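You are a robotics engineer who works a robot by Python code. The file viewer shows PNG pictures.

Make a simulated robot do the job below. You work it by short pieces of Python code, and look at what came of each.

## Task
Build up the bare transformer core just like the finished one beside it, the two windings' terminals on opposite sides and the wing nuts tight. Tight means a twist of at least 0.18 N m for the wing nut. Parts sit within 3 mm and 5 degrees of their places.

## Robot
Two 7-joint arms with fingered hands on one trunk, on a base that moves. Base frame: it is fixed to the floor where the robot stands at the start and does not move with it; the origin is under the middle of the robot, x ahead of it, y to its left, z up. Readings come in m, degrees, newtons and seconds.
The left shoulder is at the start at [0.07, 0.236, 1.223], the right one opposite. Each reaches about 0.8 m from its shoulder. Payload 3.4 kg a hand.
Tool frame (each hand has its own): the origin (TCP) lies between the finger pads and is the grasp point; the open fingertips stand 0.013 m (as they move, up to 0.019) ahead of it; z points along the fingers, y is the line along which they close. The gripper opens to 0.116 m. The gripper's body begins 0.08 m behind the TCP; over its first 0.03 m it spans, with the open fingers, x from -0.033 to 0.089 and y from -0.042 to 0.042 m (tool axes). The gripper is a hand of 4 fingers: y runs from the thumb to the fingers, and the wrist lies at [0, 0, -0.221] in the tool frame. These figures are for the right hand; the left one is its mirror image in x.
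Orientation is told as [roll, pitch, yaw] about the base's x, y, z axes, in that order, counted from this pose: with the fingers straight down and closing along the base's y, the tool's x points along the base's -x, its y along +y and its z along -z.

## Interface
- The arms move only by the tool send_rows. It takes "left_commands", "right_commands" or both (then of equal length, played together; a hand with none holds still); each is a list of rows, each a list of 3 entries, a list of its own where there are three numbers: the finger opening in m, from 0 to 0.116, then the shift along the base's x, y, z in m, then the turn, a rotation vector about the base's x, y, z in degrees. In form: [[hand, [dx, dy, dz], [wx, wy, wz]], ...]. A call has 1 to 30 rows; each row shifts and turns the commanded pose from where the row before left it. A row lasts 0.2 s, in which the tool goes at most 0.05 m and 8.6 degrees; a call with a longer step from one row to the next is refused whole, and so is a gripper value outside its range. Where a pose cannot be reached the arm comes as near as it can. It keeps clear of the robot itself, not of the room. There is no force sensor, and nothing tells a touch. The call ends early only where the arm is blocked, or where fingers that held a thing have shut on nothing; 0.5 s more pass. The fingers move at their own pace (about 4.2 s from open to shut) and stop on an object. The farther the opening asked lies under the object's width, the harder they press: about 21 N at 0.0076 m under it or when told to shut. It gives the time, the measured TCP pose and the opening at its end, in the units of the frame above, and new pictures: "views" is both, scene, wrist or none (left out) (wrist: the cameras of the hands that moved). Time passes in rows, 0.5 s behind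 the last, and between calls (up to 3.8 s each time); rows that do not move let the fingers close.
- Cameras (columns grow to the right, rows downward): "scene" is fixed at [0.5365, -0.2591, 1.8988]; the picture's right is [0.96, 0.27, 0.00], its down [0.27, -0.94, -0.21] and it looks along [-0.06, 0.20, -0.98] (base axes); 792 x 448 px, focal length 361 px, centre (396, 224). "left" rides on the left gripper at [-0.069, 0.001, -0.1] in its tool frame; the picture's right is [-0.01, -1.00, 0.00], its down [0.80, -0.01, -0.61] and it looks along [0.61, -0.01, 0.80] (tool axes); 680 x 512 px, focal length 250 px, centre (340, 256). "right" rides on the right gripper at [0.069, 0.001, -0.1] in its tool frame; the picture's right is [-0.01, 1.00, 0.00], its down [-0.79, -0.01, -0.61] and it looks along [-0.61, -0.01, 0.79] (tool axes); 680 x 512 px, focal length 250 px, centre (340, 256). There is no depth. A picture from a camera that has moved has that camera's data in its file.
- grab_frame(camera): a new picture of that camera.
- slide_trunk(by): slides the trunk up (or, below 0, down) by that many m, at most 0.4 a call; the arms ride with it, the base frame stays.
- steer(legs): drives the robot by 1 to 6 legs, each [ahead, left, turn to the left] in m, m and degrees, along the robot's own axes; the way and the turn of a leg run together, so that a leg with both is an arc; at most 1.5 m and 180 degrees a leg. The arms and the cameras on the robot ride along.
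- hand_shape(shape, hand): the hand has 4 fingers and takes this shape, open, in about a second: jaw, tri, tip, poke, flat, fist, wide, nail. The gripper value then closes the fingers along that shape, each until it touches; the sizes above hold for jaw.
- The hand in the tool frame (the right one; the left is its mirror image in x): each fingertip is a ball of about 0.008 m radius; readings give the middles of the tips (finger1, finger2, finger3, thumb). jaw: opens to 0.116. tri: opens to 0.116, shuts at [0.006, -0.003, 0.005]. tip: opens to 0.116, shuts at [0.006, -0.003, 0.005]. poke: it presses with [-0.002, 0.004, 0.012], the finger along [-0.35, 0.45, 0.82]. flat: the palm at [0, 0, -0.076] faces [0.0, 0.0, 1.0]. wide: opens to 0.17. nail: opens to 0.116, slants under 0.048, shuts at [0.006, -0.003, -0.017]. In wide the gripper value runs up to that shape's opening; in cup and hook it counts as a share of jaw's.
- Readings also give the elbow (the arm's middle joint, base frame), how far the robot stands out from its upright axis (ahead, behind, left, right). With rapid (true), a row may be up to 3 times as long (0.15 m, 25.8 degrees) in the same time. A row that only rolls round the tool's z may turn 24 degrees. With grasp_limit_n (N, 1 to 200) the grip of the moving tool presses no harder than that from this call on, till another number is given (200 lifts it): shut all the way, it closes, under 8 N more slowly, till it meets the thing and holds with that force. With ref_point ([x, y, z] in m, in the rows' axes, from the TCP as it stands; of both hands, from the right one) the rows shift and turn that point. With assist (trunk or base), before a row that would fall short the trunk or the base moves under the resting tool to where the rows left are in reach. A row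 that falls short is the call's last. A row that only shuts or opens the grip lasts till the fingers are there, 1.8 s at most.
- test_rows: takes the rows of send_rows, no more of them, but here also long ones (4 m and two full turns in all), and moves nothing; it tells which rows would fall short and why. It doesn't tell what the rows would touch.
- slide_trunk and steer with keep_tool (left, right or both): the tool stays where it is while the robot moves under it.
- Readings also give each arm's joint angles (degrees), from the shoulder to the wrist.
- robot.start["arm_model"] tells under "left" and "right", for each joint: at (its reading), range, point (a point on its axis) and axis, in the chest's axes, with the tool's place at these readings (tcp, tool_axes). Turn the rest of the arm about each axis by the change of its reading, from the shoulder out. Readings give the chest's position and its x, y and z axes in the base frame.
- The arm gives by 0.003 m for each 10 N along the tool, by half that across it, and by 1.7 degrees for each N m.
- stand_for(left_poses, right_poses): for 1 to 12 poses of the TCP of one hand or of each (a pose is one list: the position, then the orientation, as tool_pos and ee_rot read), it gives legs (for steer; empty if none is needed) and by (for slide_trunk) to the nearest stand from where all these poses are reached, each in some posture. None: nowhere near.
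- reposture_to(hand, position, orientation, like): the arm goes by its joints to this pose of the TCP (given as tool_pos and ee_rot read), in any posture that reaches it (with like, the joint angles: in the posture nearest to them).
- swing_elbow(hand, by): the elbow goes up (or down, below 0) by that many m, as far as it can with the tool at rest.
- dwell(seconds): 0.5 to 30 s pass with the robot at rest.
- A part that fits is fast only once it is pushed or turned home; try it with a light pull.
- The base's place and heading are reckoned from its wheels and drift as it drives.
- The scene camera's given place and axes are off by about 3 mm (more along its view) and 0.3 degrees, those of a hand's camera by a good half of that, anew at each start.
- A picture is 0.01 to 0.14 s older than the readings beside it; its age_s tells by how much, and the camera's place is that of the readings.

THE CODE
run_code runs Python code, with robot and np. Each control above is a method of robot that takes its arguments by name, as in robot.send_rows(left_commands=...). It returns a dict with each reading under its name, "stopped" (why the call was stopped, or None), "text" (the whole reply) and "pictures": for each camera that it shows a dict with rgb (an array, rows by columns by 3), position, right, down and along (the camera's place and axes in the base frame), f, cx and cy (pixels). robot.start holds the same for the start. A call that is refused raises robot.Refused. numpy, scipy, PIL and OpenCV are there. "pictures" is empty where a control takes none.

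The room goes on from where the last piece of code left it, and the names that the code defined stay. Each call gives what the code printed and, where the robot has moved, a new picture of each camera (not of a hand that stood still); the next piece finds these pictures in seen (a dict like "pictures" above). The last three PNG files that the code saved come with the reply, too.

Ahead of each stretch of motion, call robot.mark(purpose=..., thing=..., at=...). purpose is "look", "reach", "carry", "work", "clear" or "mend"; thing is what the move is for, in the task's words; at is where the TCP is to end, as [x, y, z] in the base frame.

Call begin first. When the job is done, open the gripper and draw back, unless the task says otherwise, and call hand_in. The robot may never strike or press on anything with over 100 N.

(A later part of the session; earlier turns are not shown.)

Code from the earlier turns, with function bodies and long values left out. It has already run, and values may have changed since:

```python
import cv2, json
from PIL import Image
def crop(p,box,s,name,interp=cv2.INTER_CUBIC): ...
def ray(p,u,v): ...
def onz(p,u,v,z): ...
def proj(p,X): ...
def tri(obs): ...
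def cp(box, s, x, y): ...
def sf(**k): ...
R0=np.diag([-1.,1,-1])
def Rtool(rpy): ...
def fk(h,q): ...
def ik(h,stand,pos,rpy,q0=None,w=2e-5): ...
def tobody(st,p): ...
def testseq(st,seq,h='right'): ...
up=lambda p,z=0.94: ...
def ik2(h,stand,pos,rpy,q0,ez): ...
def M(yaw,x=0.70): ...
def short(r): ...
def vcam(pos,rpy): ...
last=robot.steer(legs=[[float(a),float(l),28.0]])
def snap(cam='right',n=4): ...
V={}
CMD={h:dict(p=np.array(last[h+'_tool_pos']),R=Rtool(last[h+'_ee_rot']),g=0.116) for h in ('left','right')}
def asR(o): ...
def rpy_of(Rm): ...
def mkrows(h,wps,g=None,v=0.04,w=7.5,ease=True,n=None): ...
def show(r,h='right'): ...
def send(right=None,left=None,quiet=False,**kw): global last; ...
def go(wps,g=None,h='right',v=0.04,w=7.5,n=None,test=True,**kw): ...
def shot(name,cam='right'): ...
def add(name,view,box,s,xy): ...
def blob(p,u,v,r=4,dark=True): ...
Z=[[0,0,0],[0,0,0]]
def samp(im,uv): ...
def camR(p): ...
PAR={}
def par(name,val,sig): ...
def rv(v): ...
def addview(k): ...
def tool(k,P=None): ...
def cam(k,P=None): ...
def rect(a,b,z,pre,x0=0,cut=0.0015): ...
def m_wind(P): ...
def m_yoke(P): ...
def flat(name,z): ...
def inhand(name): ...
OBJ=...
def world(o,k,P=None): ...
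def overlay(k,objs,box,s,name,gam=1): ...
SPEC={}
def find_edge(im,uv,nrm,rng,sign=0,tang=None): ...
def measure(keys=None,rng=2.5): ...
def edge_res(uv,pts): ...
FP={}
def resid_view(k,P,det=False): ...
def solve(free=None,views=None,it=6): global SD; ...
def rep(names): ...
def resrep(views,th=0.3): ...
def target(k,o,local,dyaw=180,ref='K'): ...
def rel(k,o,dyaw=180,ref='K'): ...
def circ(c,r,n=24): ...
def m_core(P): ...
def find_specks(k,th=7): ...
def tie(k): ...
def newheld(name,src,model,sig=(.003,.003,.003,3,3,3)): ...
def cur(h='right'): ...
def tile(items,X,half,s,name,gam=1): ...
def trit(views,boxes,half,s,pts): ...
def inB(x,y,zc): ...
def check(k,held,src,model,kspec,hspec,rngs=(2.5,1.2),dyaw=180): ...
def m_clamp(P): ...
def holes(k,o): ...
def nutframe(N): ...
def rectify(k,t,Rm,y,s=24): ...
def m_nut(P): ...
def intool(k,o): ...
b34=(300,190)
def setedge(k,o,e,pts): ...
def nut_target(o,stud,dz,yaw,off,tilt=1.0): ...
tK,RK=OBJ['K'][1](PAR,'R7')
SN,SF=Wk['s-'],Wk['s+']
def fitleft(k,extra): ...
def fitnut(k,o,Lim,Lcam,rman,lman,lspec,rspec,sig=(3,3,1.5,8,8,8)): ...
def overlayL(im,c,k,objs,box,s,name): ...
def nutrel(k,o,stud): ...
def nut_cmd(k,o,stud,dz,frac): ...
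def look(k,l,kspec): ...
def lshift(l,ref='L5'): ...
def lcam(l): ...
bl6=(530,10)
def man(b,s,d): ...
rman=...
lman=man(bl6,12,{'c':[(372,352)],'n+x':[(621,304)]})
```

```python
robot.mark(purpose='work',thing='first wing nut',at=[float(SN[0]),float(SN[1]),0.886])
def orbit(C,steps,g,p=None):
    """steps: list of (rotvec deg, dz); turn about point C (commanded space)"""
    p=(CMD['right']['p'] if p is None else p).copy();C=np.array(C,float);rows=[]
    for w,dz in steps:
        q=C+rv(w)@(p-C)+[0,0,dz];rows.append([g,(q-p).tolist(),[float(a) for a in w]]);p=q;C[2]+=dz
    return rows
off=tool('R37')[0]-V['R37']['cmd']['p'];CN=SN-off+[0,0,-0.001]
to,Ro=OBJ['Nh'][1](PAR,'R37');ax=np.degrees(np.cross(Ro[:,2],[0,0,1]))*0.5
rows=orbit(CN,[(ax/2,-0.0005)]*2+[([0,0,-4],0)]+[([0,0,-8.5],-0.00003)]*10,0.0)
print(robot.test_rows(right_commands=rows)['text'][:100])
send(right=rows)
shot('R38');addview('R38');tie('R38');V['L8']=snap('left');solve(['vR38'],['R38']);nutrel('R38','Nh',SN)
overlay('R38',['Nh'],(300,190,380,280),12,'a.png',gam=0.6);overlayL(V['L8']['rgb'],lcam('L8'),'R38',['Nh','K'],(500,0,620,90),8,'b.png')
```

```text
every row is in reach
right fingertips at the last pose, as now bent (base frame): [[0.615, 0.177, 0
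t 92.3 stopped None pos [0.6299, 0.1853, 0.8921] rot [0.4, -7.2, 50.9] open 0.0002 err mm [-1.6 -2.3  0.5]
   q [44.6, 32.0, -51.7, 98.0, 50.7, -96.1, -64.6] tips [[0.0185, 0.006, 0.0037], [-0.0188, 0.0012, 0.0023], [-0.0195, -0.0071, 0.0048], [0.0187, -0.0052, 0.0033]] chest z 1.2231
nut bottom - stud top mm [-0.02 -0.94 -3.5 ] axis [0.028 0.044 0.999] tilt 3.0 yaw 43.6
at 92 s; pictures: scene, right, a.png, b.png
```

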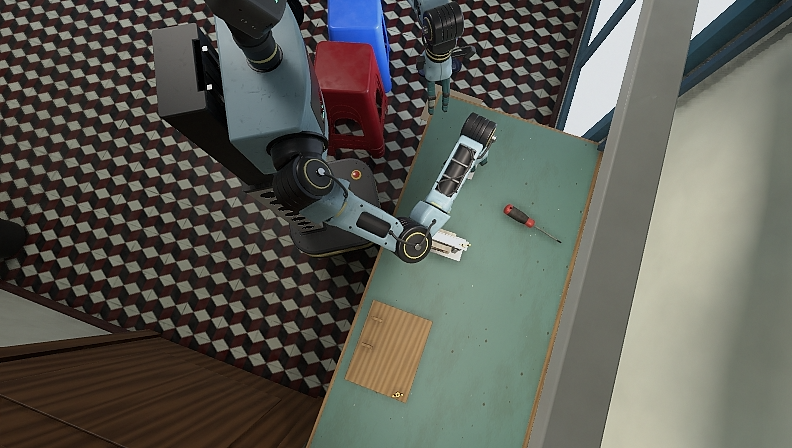

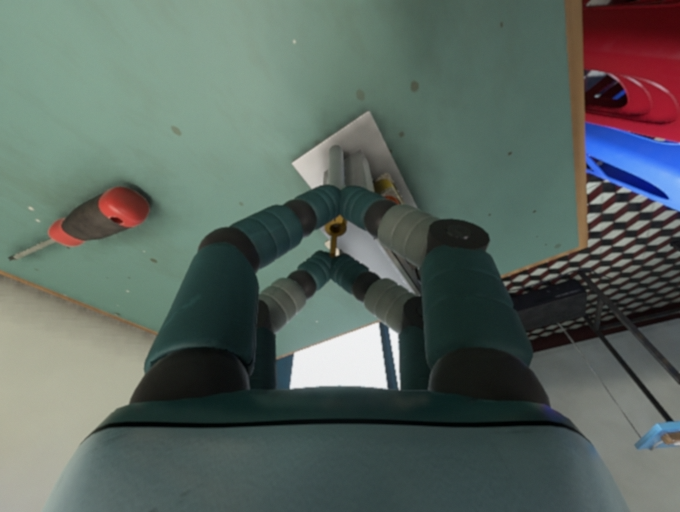

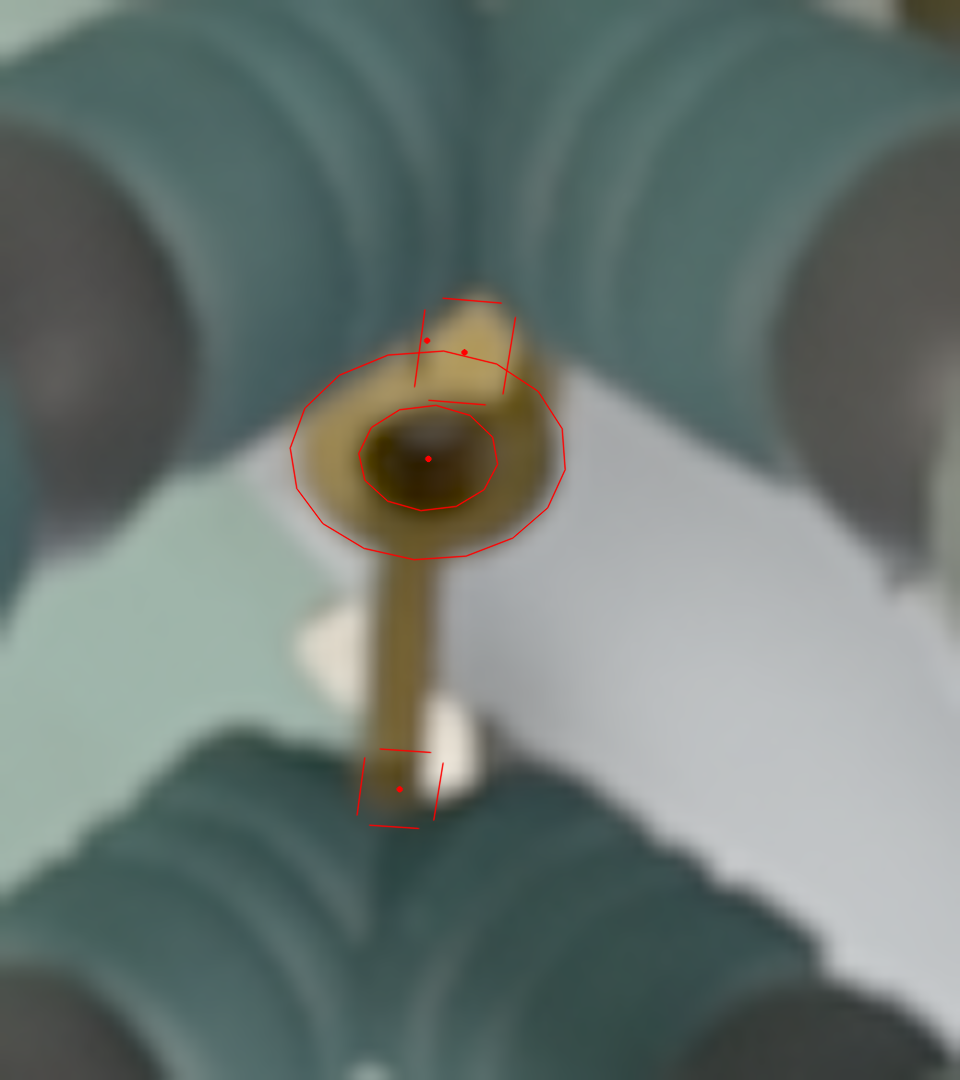

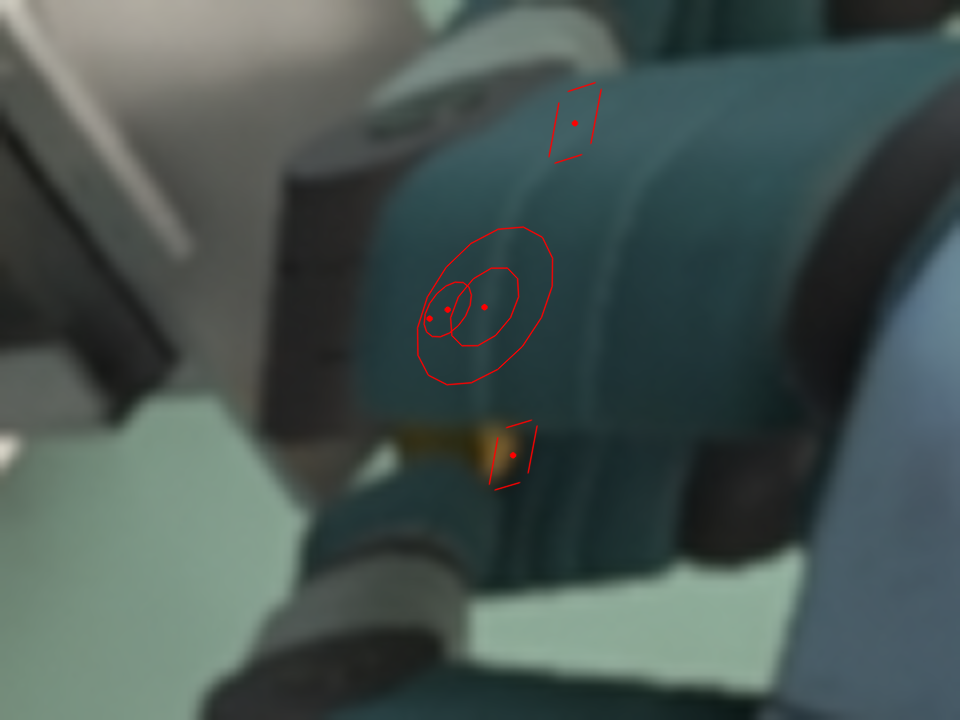

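```python
SPEC[('R38','K')]=[('p-x',0,1),('p+y',0,.4),('p-y',0,.12)]
for r_ in (2.5,1.2):
    measure(['R38'],rng=r_);solve(['vR38'],['R38'])
rep(['vR38']);resrep(['R38']);nutrel('R38','Nh',SN)
to,Ro=OBJ['Nh'][1](PAR,'R38');assert to[2]-SN[2]<-0.0025 and np.linalg.norm((to-SN)[:2])<0.002
send(right=[[0.014]+Z])
shot('R39');addview('R39');tie('R39')
off=np.array([-0.0008,0.0003,0.0008])
go([[SN[0]-off[0],SN[1]-off[1],SN[2]-0.0035+0.0168-off[2],44]],n=3)
look('R40','L9',SPEC[('R38','K')])
par('M1',[SN[0],SN[1],SN[2]-0.0035,0,0,44],[.0003,.0003,.004,3,3,10])
def free6(name): return lambda P,k:(P[name][:3],rv([P[name][3],P[name][4],0])@rv([0,0,P[name][5]]))
OBJ['M1']=(m_nut,free6('M1'))
overlay('R40',['M1'],(290,180,390,290),10,'a.png',gam=0.7);overlayL(V['L9']['rgb'],lcam('L9'),'R40',['M1','K'],(500,0,620,90),8,'b.png')
```

```text
vR38 [-0.0001  0.0002  0.     -0.0048 -0.0307  0.006 ] +- [0.0001 0.0001 0.0002 0.0522 0.0419 0.0318]
R38 [('sp50:', [-0.6, 0.0]), ('sp11:', [-1.8, -1.3]), ('sp38:', [1.2, 2.2]), ('sp48:', [0.6, -1.3]), ('sp14:', [-1.2, -0.2])]
nut bottom - stud top mm [-0.18 -0.81 -3.57] axis [0.028 0.044 0.999] tilt 3.0 yaw 43.6
t 93.4 stopped None pos [0.6306, 0.1872, 0.8933] rot [0.4, -7.3, 51.2] open 0.0149 err mm [-0.9 -0.4  1.7]
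   q [44.8, 31.8, -51.7, 97.8, 50.7, -96.2, -64.9] tips [[0.0184, 0.0148, 0.0042], [-0.0182, 0.0141, 0.0034], [-0.0193, -0.0158, 0.005], [0.018, -0.0163, 0.0035]] chest z 1.2223
t 94.6 stopped None pos [0.6323, 0.1852, 0.891] rot [-0.2, 0.0, 43.7] open 0.0149 err mm [0.5 0.1 1.5]
   q [47.7, 27.3, -51.9, 90.4, 52.0, -102.5, -59.7] tips [[0.0184, 0.0148, 0.0042], [-0.0189, 0.0148, 0.0042], [-0.0193, -0.0158, 0.005], [0.0179, -0.0149, 0.0035]] chest z 1.2223
vR40 [-0.0001  0.0005  0.0002  0.035   0.0308 -0.019 ] +- [0.0001 0.0001 0.0002 0.0464 0.0429 0.0304]
R40 [('K:p-y', 0.2), ('sp12:', [0.3, 0.4]), ('sp11:', [-1.8, -0.7]), ('sp48:', [0.4, -1.3]), ('sp57:', [-1.4, -0.5])]
at 95 s; pictures: scene, right, a.png, b.png
```

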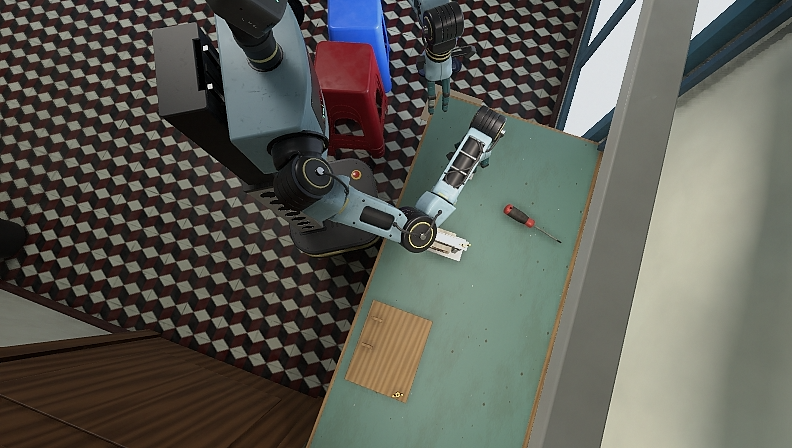

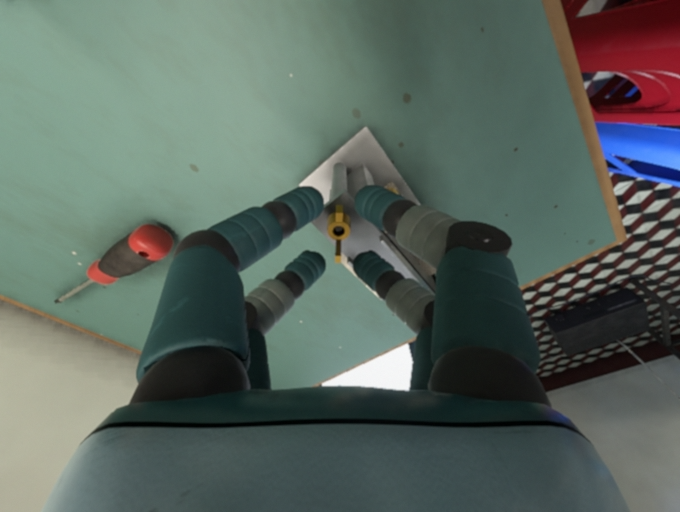

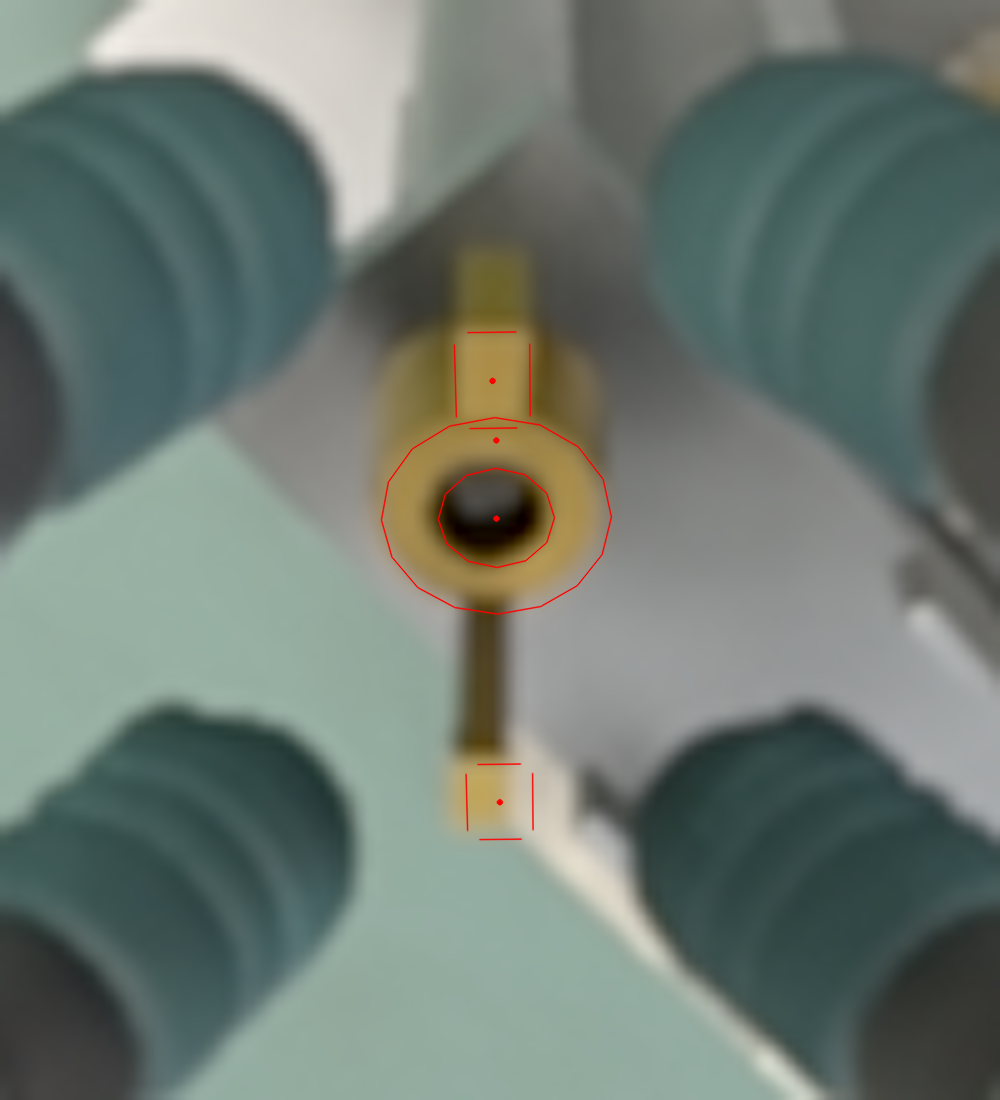

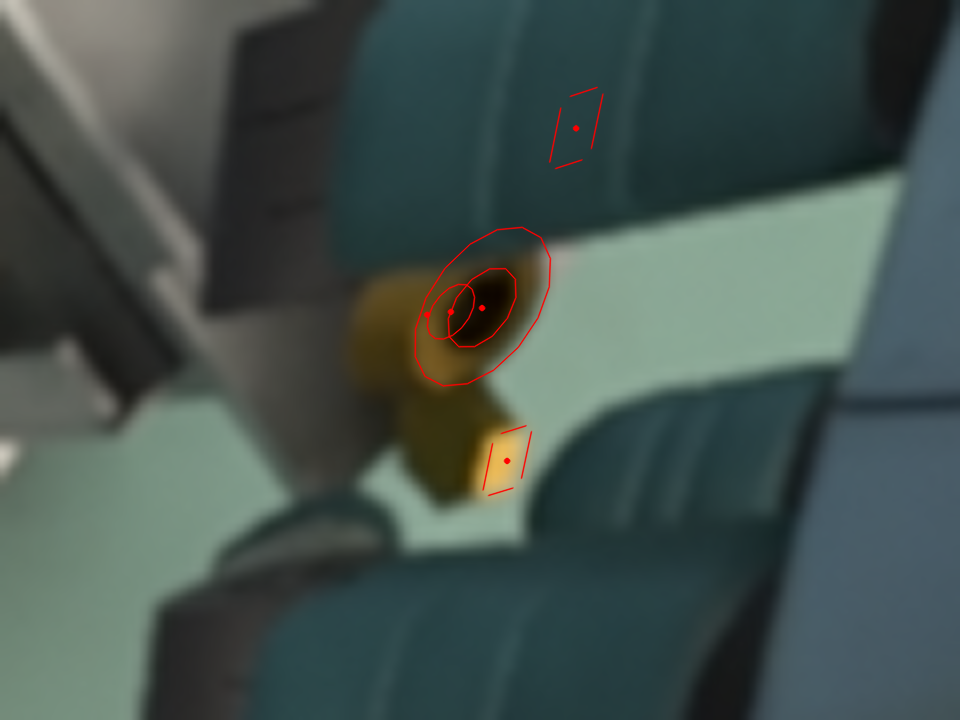

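```python
from scipy.ndimage import binary_fill_holes
from scipy.optimize import minimize
WING=np.array([[9.8,15.9],[14.6,15.9],[16.2,12],[12,3],[5,0.8],[5,8]])/1000
def nut_parts():
    ps=[np.r_[circ([0,0,-0.0008],0.0061),circ([0,0,0.008],0.0057)]]
    for s in (1,-1): ps.append(np.array([[s*x,y,z] for x,z in WING for y in (-.0016,.0016)]))
    return ps
NP=nut_parts()
def sil(c,t,Rm,box,ss=6):
    x0,y0,x1,y1=box;m=np.zeros(((y1-y0)*ss,(x1-x0)*ss),np.uint8)
    for P_ in NP:
        uv=((proj(c,P_@Rm.T+t)-[x0,y0])*ss-0.5)*16;cv2.fillConvexPoly(m,cv2.convexHull(uv.astype(np.float32)).round().astype(np.int32),255,cv2.LINE_8,4)
    return cv2.GaussianBlur(cv2.resize(m.astype(np.float32)/255,(x1-x0,y1-y0),interpolation=cv2.INTER_AREA),(0,0),0.7)
def chroma(im,box):
    x0,y0,x1,y1=box;a=im[y0:y1,x0:x1];ch=np.clip(((a[...,0]-a[...,2])/(a[...,0]+a[...,2]+6)-0.08)/0.42,0,1);m=ch>0.5
    return np.maximum(ch,cv2.erode(binary_fill_holes(m).astype(np.uint8),np.ones((3,3))).astype(float))
def fit_on_stud(k,stud,dz0,yaw0,name='a.png',mask_f=True):
    c=cam(k);u,v=proj(c,stud+[0,0,dz0+0.01]);box=(int(u)-42,int(v)-42,int(u)+42,int(v)+42);ch=chroma(V[k]['rgb'],box)
    a=V[k]['rgb'][box[1]:box[3],box[0]:box[2]];fing=((a[...,1]-a[...,0])/(a[...,1]+a[...,0]+6)>0.16)&(a[...,1]<110);w=1-cv2.dilate(fing.astype(np.uint8),np.ones((5,5)))
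    rt=c['right'].copy();rt[2]=0
    pose=lambda x:(stud+[0,0,x[0]/1000]+rt*x[2]/1000,rv([0,0,x[1]]))
    f=lambda x:(w*(sil(c,*pose(x),box)-ch)**2).sum()
    x=min([[dz0*1000+a_,yaw0+b_,0] for a_ in(-2,0,2) for b_ in(-24,-12,0,12,24)],key=f)
    s=minimize(f,x,method='Nelder-Mead',options=dict(initial_simplex=np.array(x)+np.r_[np.zeros((1,3)),np.diag([1,5,.5])],xatol=0.02,fatol=0.01))
    t,Rt=tool(k);hy=rpy_of(Rt)[2];ih=(Rt@R0).T@(pose(s.x)[0]-t)*1000
    print(k,'nut depth mm %.2f yaw %.1f side %.2f cost %.0f | hand yaw %.2f, nut-hand %.1f deg, nut in hand mm'%(*s.x,s.fun,hy,(s.x[1]-hy+90)%180-90),ih.round(1))
    if name:
        im=cv2.resize(a.astype(np.float32),None,fx=8,fy=8,interpolation=cv2.INTER_CUBIC).clip(0,255);im=(255*(im/255)**0.7).astype(np.uint8).copy()
        m=cv2.resize(sil(c,*pose(s.x),box),None,fx=8,fy=8,interpolation=cv2.INTER_CUBIC)>0.5;cs,_=cv2.findContours(m.astype(np.uint8),cv2.RETR_LIST,cv2.CHAIN_APPROX_NONE);cv2.drawContours(im,cs,-1,(255,0,0),1);Image.fromarray(im).save(name)
    return s.x
x40=fit_on_stud('R40',SN,-0.004,42,'b.png')
def roll(deg,g,dz=0.0,step=23.5,dxy=(0,0)):
    n=int(np.ceil(abs(deg)/step));return [[g,[dxy[0]/n,dxy[1]/n,dz/n],[0,0,deg/n]] for i in range(n)]
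e=SN-tool('R40')[0];print(e)
rows=[[0.0,[e[0]*0.8,e[1]*0.8,-0.0006],[0,0,-2.0]],[0.0]+Z]+roll(-180,0.0,-0.001,step=18)
send(right=rows,grasp_limit_n=10)
shot('R41');addview('R41');tie('R41');solve(['vR41'],['R41']);fit_on_stud('R41',SN,-0.005,-138,'a.png')
```

```text
R40 nut depth mm -5.11 yaw 42.4 side -0.46 cost 43 | hand yaw 43.75, nut-hand -1.3 deg, nut in hand mm [ -0.9  -0.4 -19.1]
[-0.0006 -0.0007 -0.0139]
t 97.6 stopped None pos [0.6317, 0.1854, 0.8886] rot [-0.3, 0.2, -138.4] open 0.0003 err mm [0.4 0.9 0.7]
   q [33.1, 11.3, -27.7, 90.6, 26.1, -114.1, 106.7] tips [[0.0193, 0.0034, 0.0027], [-0.0196, 0.0083, 0.0047], [-0.0192, -0.005, 0.0043], [0.0198, -0.0053, 0.0031]] chest z 1.2223
R41 nut depth mm -5.87 yaw -134.4 side -0.11 cost 28 | hand yaw -138.35, nut-hand 4.0 deg, nut in hand mm [ -0.1  -0.1 -18.3]
at 98 s; pictures: scene, right, b.png, a.png
```

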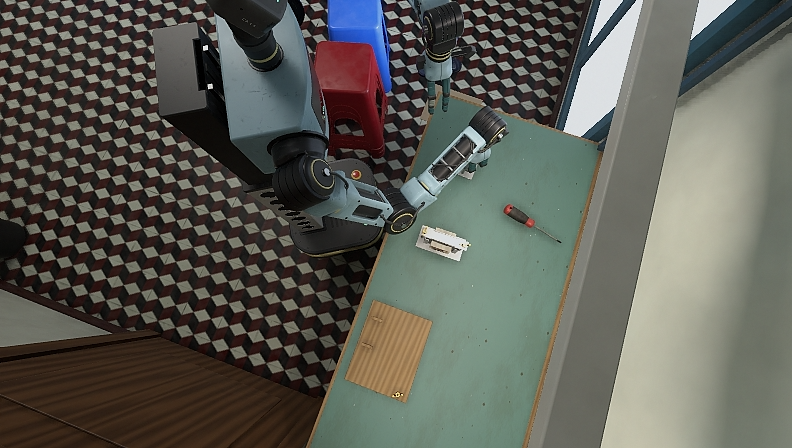

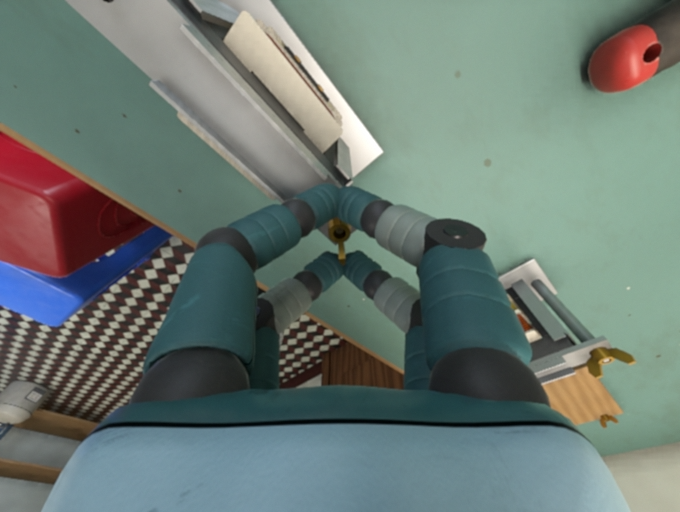

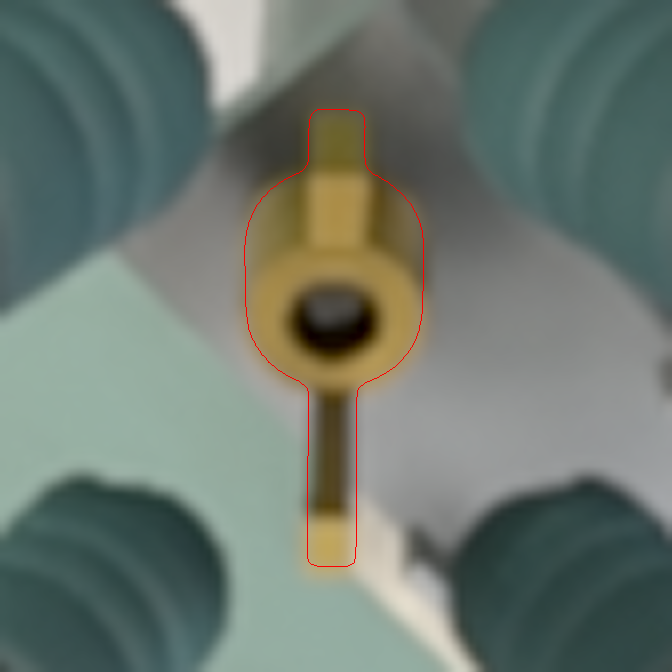

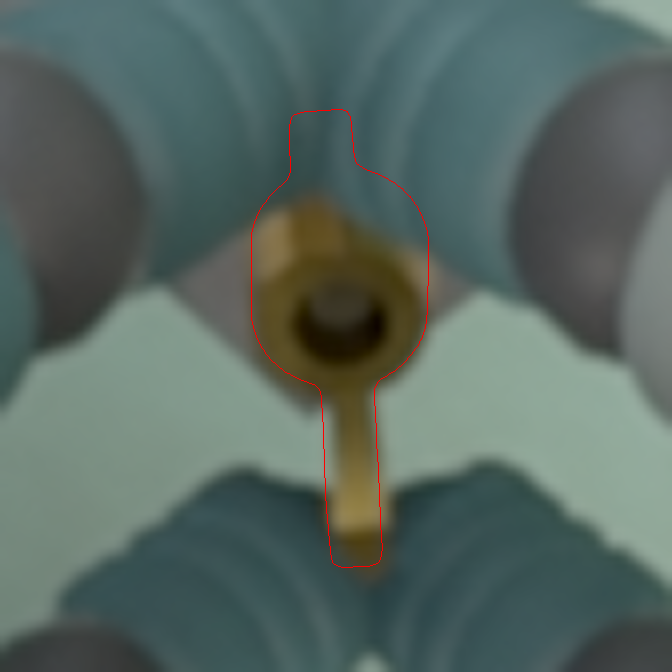

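```python
print(last['right_elbow'])
NV=[41]
def auto_kspec(k):
    """plate edge stretches that border on the green mat"""
    W=world('K',k);c=cam(k);sp=[];ctr=proj(c,tK)
    for e in ('p+x','p-x','p+y','p-y'):
        ts=np.linspace(0,1,21);X=W[e][0]+ts[:,None]*(W[e][1]-W[e][0]);o=RK@{'p+x':[1,0,0],'p-x':[-1,0,0],'p+y':[0,1,0],'p-y':[0,-1,0]}[e]
        uo=proj(c,X+o*0.005);ui=proj(c,X-o*0.004);a=samp(V[k]['rgb'],uo);b=samp(V[k]['rgb'],ui)
        gr=lambda a:(a[:,1]-a[:,0])/(a[:,1]+a[:,0]+6)
        ok=(uo.min(1)>3)&(ui.min(1)>3)&(uo[:,1]<380)&(gr(a)>0.06)&(gr(a)<0.19)&(np.abs(gr(b))<0.035)&(b.mean(1)>a.mean(1)+8)&((b[:,0]-b[:,2])<22)
        i=0
        while i<21:
            j=i
            while j<21 and ok[j]: j+=1
            if j-i>=4: sp.append((e,ts[i],ts[j-1]))
            i=j+1
    return sp
def view():
    NV[0]+=1;k='R%d'%NV[0];shot(k);addview(k);tie(k);SPEC[(k,'K')]=auto_kspec(k)
    new=[n for n in FP if k in FP[n] and len(FP[n])<=3]
    for r_ in (2.5,1.2):
        measure([k],rng=r_);solve(['v'+k]+new,sorted({k}|{q for n in new for q in FP[n]}),it=4)
    return k
def regrip(back,e=(0,0,0),g=0.018,lift=0.005):
    return [[g]+Z]+[[g,[0,0,lift],[0,0,4]]]+roll(back-4,g,dxy=e[:2])+[[0.008,[0,0,-lift+e[2]],[0,0,0]],[0.0]+Z]
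HIST=[]
def status(stud,dz0,name='a.png'):
    k=view();hy=rpy_of(tool(k)[1])[2];x=fit_on_stud(k,stud,dz0,hy+4,name);lag=(hy-rpy_of(CMD['right']['R'])[2]+180)%360-180
    print('   view corr',PAR['v'+k].round(4),'yaw-cmd %.2f'%lag,'stud-tcp',((stud-tool(k)[0])*1000).round(1),'elbow',last['right_elbow']);HIST.append((k,x,hy,lag));return k,x
k,x=status(SN,-0.0059)
for i in range(2):
    send(right=regrip(183)+roll(-183,0.0,-0.0005,step=20.5))
    k,x=status(SN,x[0]/1000-0.0005,'ab'[i]+'.png')
    if abs((x[1]-HIST[-1][2]+90)%180-90)>9 or x[0]<-7.4 or last['stopped']: break
```

```text
[0.4669, -0.0553, 1.0109]
R42 nut depth mm -5.92 yaw -134.6 side -0.09 cost 28 | hand yaw -138.35, nut-hand 3.7 deg, nut in hand mm [ -0.   -0.1 -18.3]
   view corr [ 0.0002 -0.0003  0.0001 -0.0123 -0.0129  0.0387] yaw-cmd -0.35 stud-tcp [  0.    0.1 -12.4] elbow [0.4669, -0.0553, 1.0109]
t 104.2 stopped None pos [0.6306, 0.1848, 0.8881] rot [0.0, 0.0, -138.1] open 0.0014 err mm [-0.7  0.3  0.7]
   q [36.2, 16.2, -33.8, 90.4, 33.8, -111.6, 111.4] tips [[0.0191, 0.0054, 0.003], [-0.0196, 0.0083, 0.0047], [-0.0192, -0.005, 0.0043], [0.0192, -0.0062, 0.0039]] chest z 1.2221
R43 nut depth mm -6.84 yaw -135.3 side 0.11 cost 28 | hand yaw -138.07, nut-hand 2.8 deg, nut in hand mm [ -0.7   0.2 -18.1]
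   view corr [0.0001 0.0001 0.0005 0.0474 0.0069 0.0036] yaw-cmd -0.07 stud-tcp [  0.6   0.5 -11.2] elbow [0.4845, -0.0688, 1.0228]
t 110.6 stopped None pos [0.6317, 0.1855, 0.888] rot [0.1, -0.3, -138.1] open 0.0 err mm [0.4 1.  1.1]
   q [37.8, 18.3, -36.7, 90.2, 36.9, -110.3, 113.4] tips [[0.019, 0.005, 0.0042], [-0.0194, 0.007, 0.0046], [-0.0192, -0.0058, 0.0037], [0.0192, -0.0062, 0.0039]] chest z 1.2231
R44 nut depth mm -7.12 yaw -137.2 side 0.10 cost 21 | hand yaw -138.08, nut-hand 0.9 deg, nut in hand mm [ -0.7  -0.2 -17.2]
   view corr [-0.0001  0.0002  0.0001  0.042   0.0141  0.0069] yaw-cmd -0.08 stud-tcp [  0.3   0.6 -10.1] elbow [0.4892, -0.0762, 1.0284]
at 111 s; pictures: scene, a.png, b.png
```

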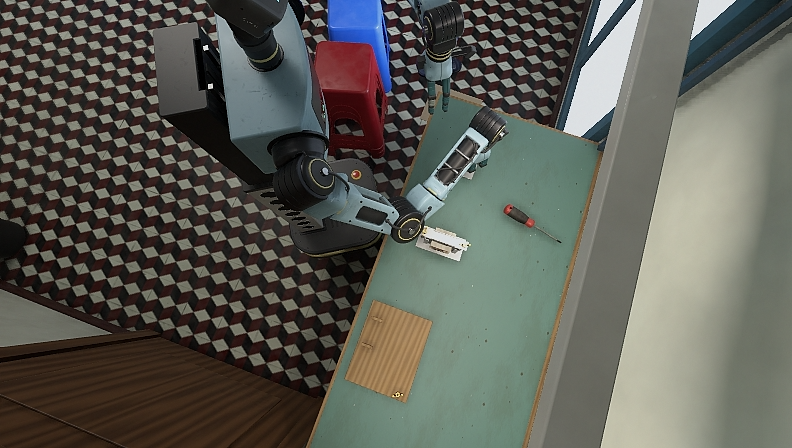

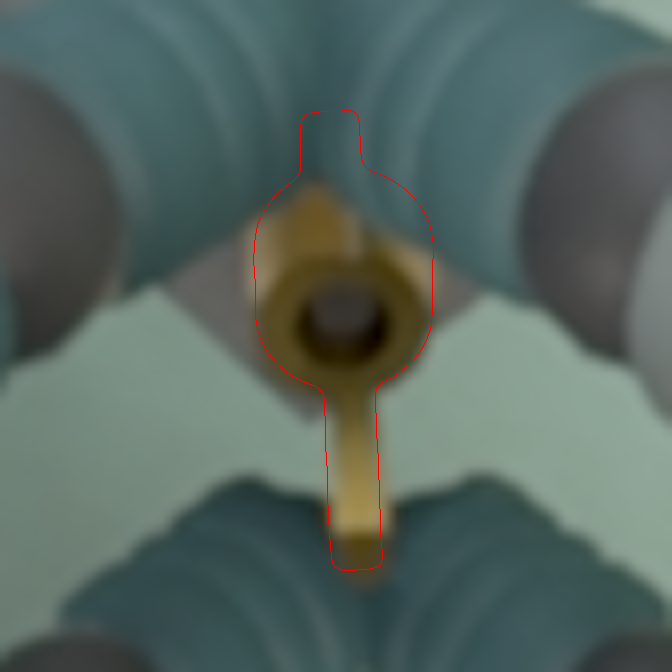

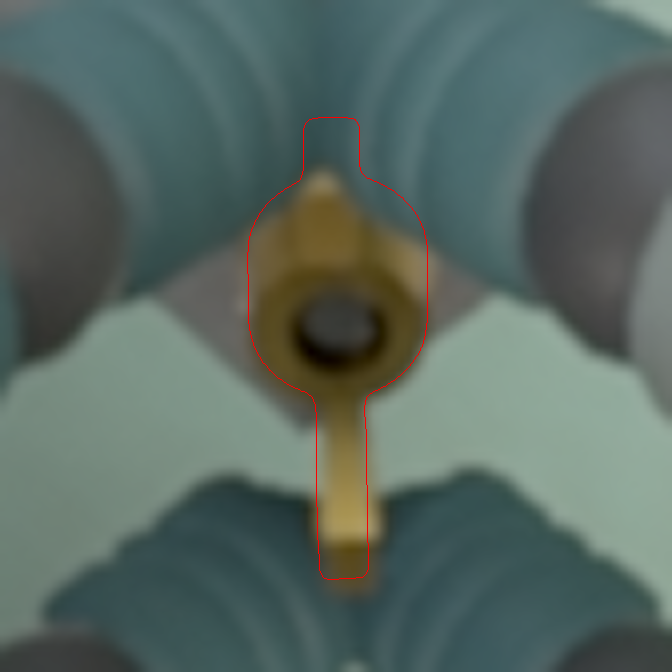

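```python
def lagged(): 
    k,x,hy,lag=HIST[-1];return abs((x[1]-hy+90)%180-90)>6.5 or bool(last['stopped'])
send(right=regrip(182,(0.0003,0.0004,0.0008))+roll(-122,0.0,-0.0003,step=20.5))
k,x=status(SN,-0.0075,'a.png')
if not lagged():
    send(right=roll(-60,0.0,-0.0002,step=15));k,x=status(SN,-0.0077,'b.png')
```

```text
t 116.8 stopped None pos [0.632, 0.1855, 0.8883] rot [0.0, 0.0, -78.5] open 0.001 err mm [0.4 0.6 0.9]
   q [43.8, 24.6, -46.6, 90.3, 47.1, -105.0, 59.8] tips [[0.019, 0.005, 0.0042], [-0.0188, 0.0063, 0.0034], [-0.0192, -0.0058, 0.0037], [0.0192, -0.0062, 0.0039]] chest z 1.2228
R45 nut depth mm -9.40 yaw -74.0 side -0.78 cost 139 | hand yaw -78.45, nut-hand 4.4 deg, nut in hand mm [ -0.8  -1.1 -20.2]
   view corr [-0.0001 -0.0001 -0.0002 -0.0123  0.0254  0.0602] yaw-cmd -0.45 stud-tcp [ -0.5   0.7 -10.8] elbow [0.51, -0.0926, 1.0472]
t 118.2 stopped None pos [0.6317, 0.1852, 0.8881] rot [0.0, -0.1, -138.0] open 0.0011 err mm [0.1 0.3 0.9]
   q [37.8, 18.4, -36.8, 90.2, 37.1, -110.0, 113.3] tips [[0.019, 0.005, 0.0042], [-0.0188, 0.0063, 0.0034], [-0.0192, -0.0058, 0.0037], [0.0192, -0.0062, 0.0039]] chest z 1.2232
R46 nut depth mm -7.63 yaw -136.5 side 0.14 cost 22 | hand yaw -137.98, nut-hand 1.5 deg, nut in hand mm [ -0.7  -0.4 -18.2]
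   view corr [-0.0008 -0.0005 -0.0001 -0.009   0.0634  0.0516] yaw-cmd 0.02 stud-tcp [  0.1   0.9 -10.5] elbow [0.4913, -0.0757, 1.0298]
at 118 s; pictures: scene, a.png, b.png
```

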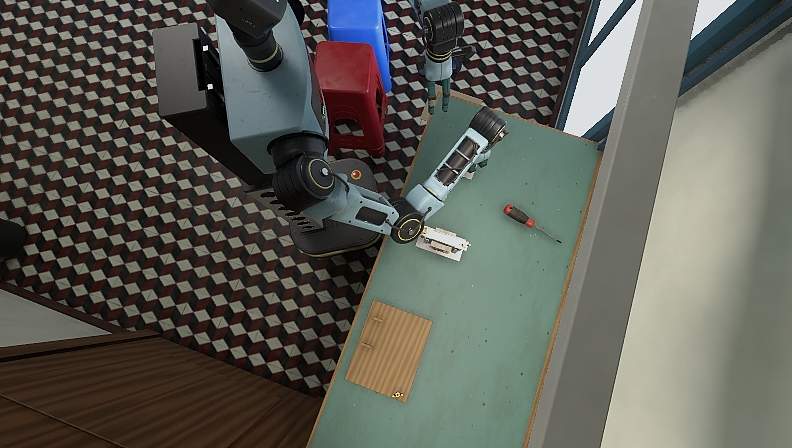

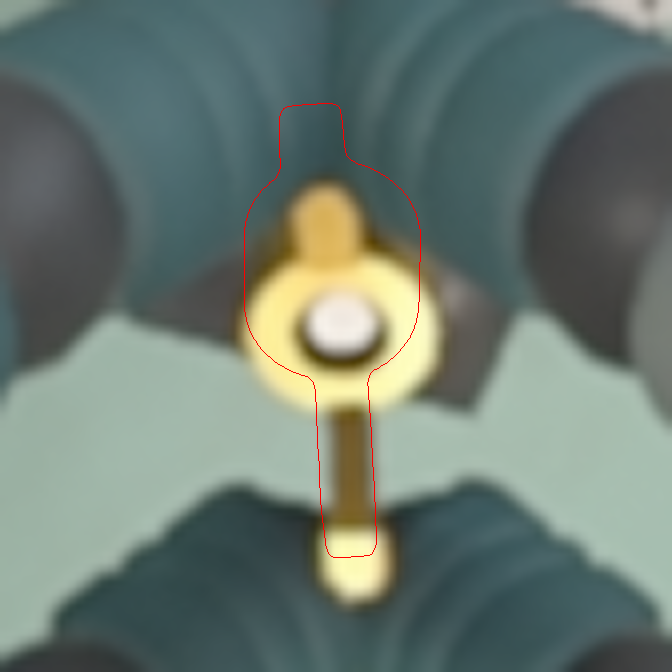

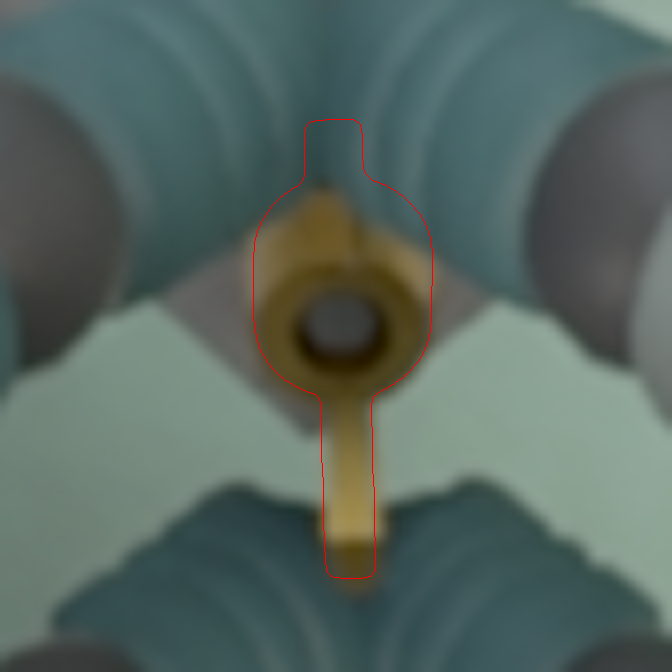

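```python
def chroma(im,box):
    x0,y0,x1,y1=box;a=im[y0:y1,x0:x1];ch=np.clip(((a[...,0]-a[...,2])/(a[...,0]+a[...,2]+6)-0.08)/0.42,0,1)
    ch=np.maximum(ch,np.clip((a[...,0]-205)/35,0,1)*np.clip((a[...,0]-a[...,2]-25)/20,0,1));m=ch>0.5
    return np.maximum(ch,cv2.erode(binary_fill_holes(m).astype(np.uint8),np.ones((3,3))).astype(float))
fit_on_stud('R45',SN,-0.0075,-74,None)
def z(k,u,v,h=16,s=16): return cv2.resize(V[k]['rgb'][v-h:v+h,u-h:u+h],None,fx=s,fy=s,interpolation=cv2.INTER_CUBIC).clip(0,255)
Image.fromarray(np.vstack([np.hstack([z('R2',637,247),z('R41',606,362),z('L1',625,229)]),np.hstack([z('R1',390,64),z('R45',340,230),z('R46',340,230)])]).astype(np.uint8)).save('a.png')
```

```text
R45 nut depth mm -5.84 yaw -76.2 side -0.08 cost 43 | hand yaw -78.45, nut-hand 2.3 deg, nut in hand mm [ -0.8  -0.4 -16.6]
at 118 s; pictures: a.png
```

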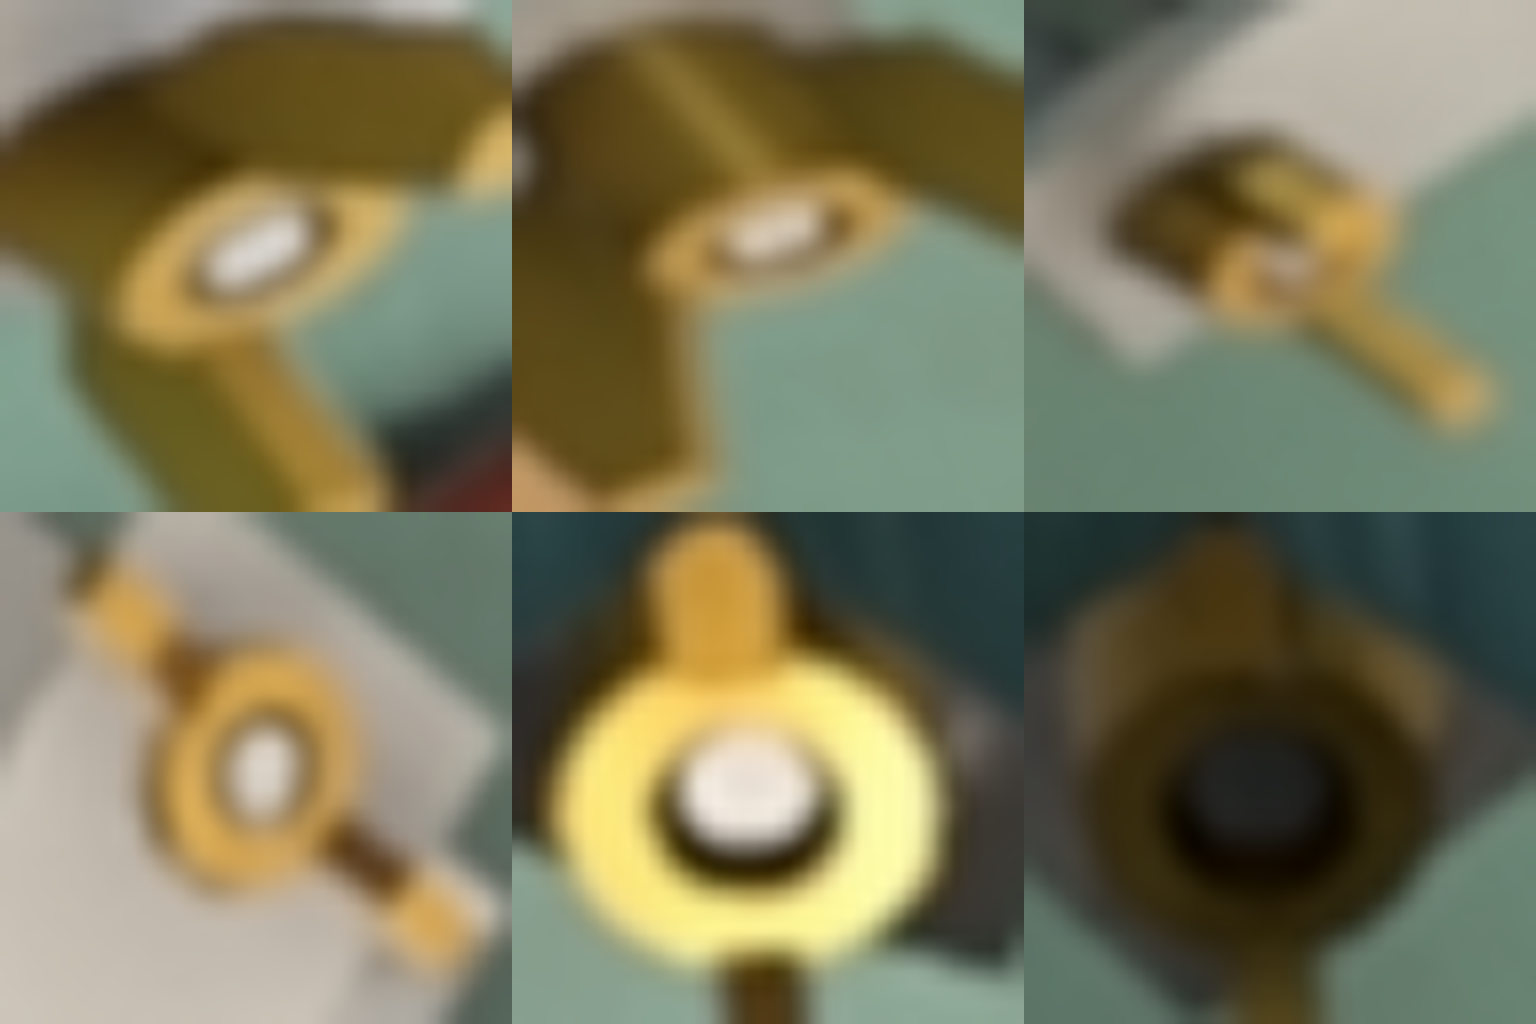

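```python
send(right=regrip(182,(0.0002,0.0006,0.0))+roll(-182,0.0,-0.0005,step=20.5))
k,x=status(SN,-0.008,'b.png')
if not lagged():
    send(right=roll(-36,0.0,-0.0001,step=12));k2,x=status(SN,-0.008,'b.png')
Image.fromarray((255*(np.hstack([z(q,340,230) for q in ('R46',k,HIST[-1][0])])/255)**0.55).astype(np.uint8)).save('a.png')
```

```text
t 124.2 stopped None pos [0.6313, 0.185, 0.8877] rot [-0.3, -0.2, -138.1] open 0.0 err mm [-0.5 -0.5  1. ]
   q [37.9, 18.3, -36.8, 89.8, 37.2, -109.9, 113.4] tips [[0.0194, 0.006, 0.0046], [-0.0188, 0.0063, 0.0034], [-0.0187, -0.006, 0.0028], [0.0192, -0.0062, 0.0039]] chest z 1.2231
R47 nut depth mm -8.08 yaw -137.8 side 0.18 cost 19 | hand yaw -138.06, nut-hand 0.3 deg, nut in hand mm [ -1.   -0.1 -17.9]
   view corr [-0.0004  0.0001  0.0001 -0.0159  0.0224  0.0561] yaw-cmd -0.06 stud-tcp [ 0.4  0.9 -9.9] elbow [0.4913, -0.0757, 1.0298]
t 125.4 stopped None pos [0.631, 0.1853, 0.8876] rot [-0.1, -0.2, -174.0] open 0.0 err mm [-0.8 -0.2  1. ]
   q [34.7, 13.8, -31.0, 89.9, 30.2, -112.6, 145.0] tips [[0.0194, 0.006, 0.0046], [-0.0188, 0.0063, 0.0034], [-0.0187, -0.006, 0.0028], [0.0192, -0.0062, 0.0039]] chest z 1.2235
R48 nut depth mm -7.57 yaw -173.9 side 0.38 cost 18 | hand yaw -174.09, nut-hand 0.2 deg, nut in hand mm [ -0.9   0.1 -17.5]
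   view corr [-0.0004 -0.     -0.0002 -0.032   0.0581 -0.0158] yaw-cmd -0.09 stud-tcp [  0.8   0.4 -10. ] elbow [0.4742, -0.0621, 1.017]
at 125 s; pictures: scene, right, b.png, a.png
```

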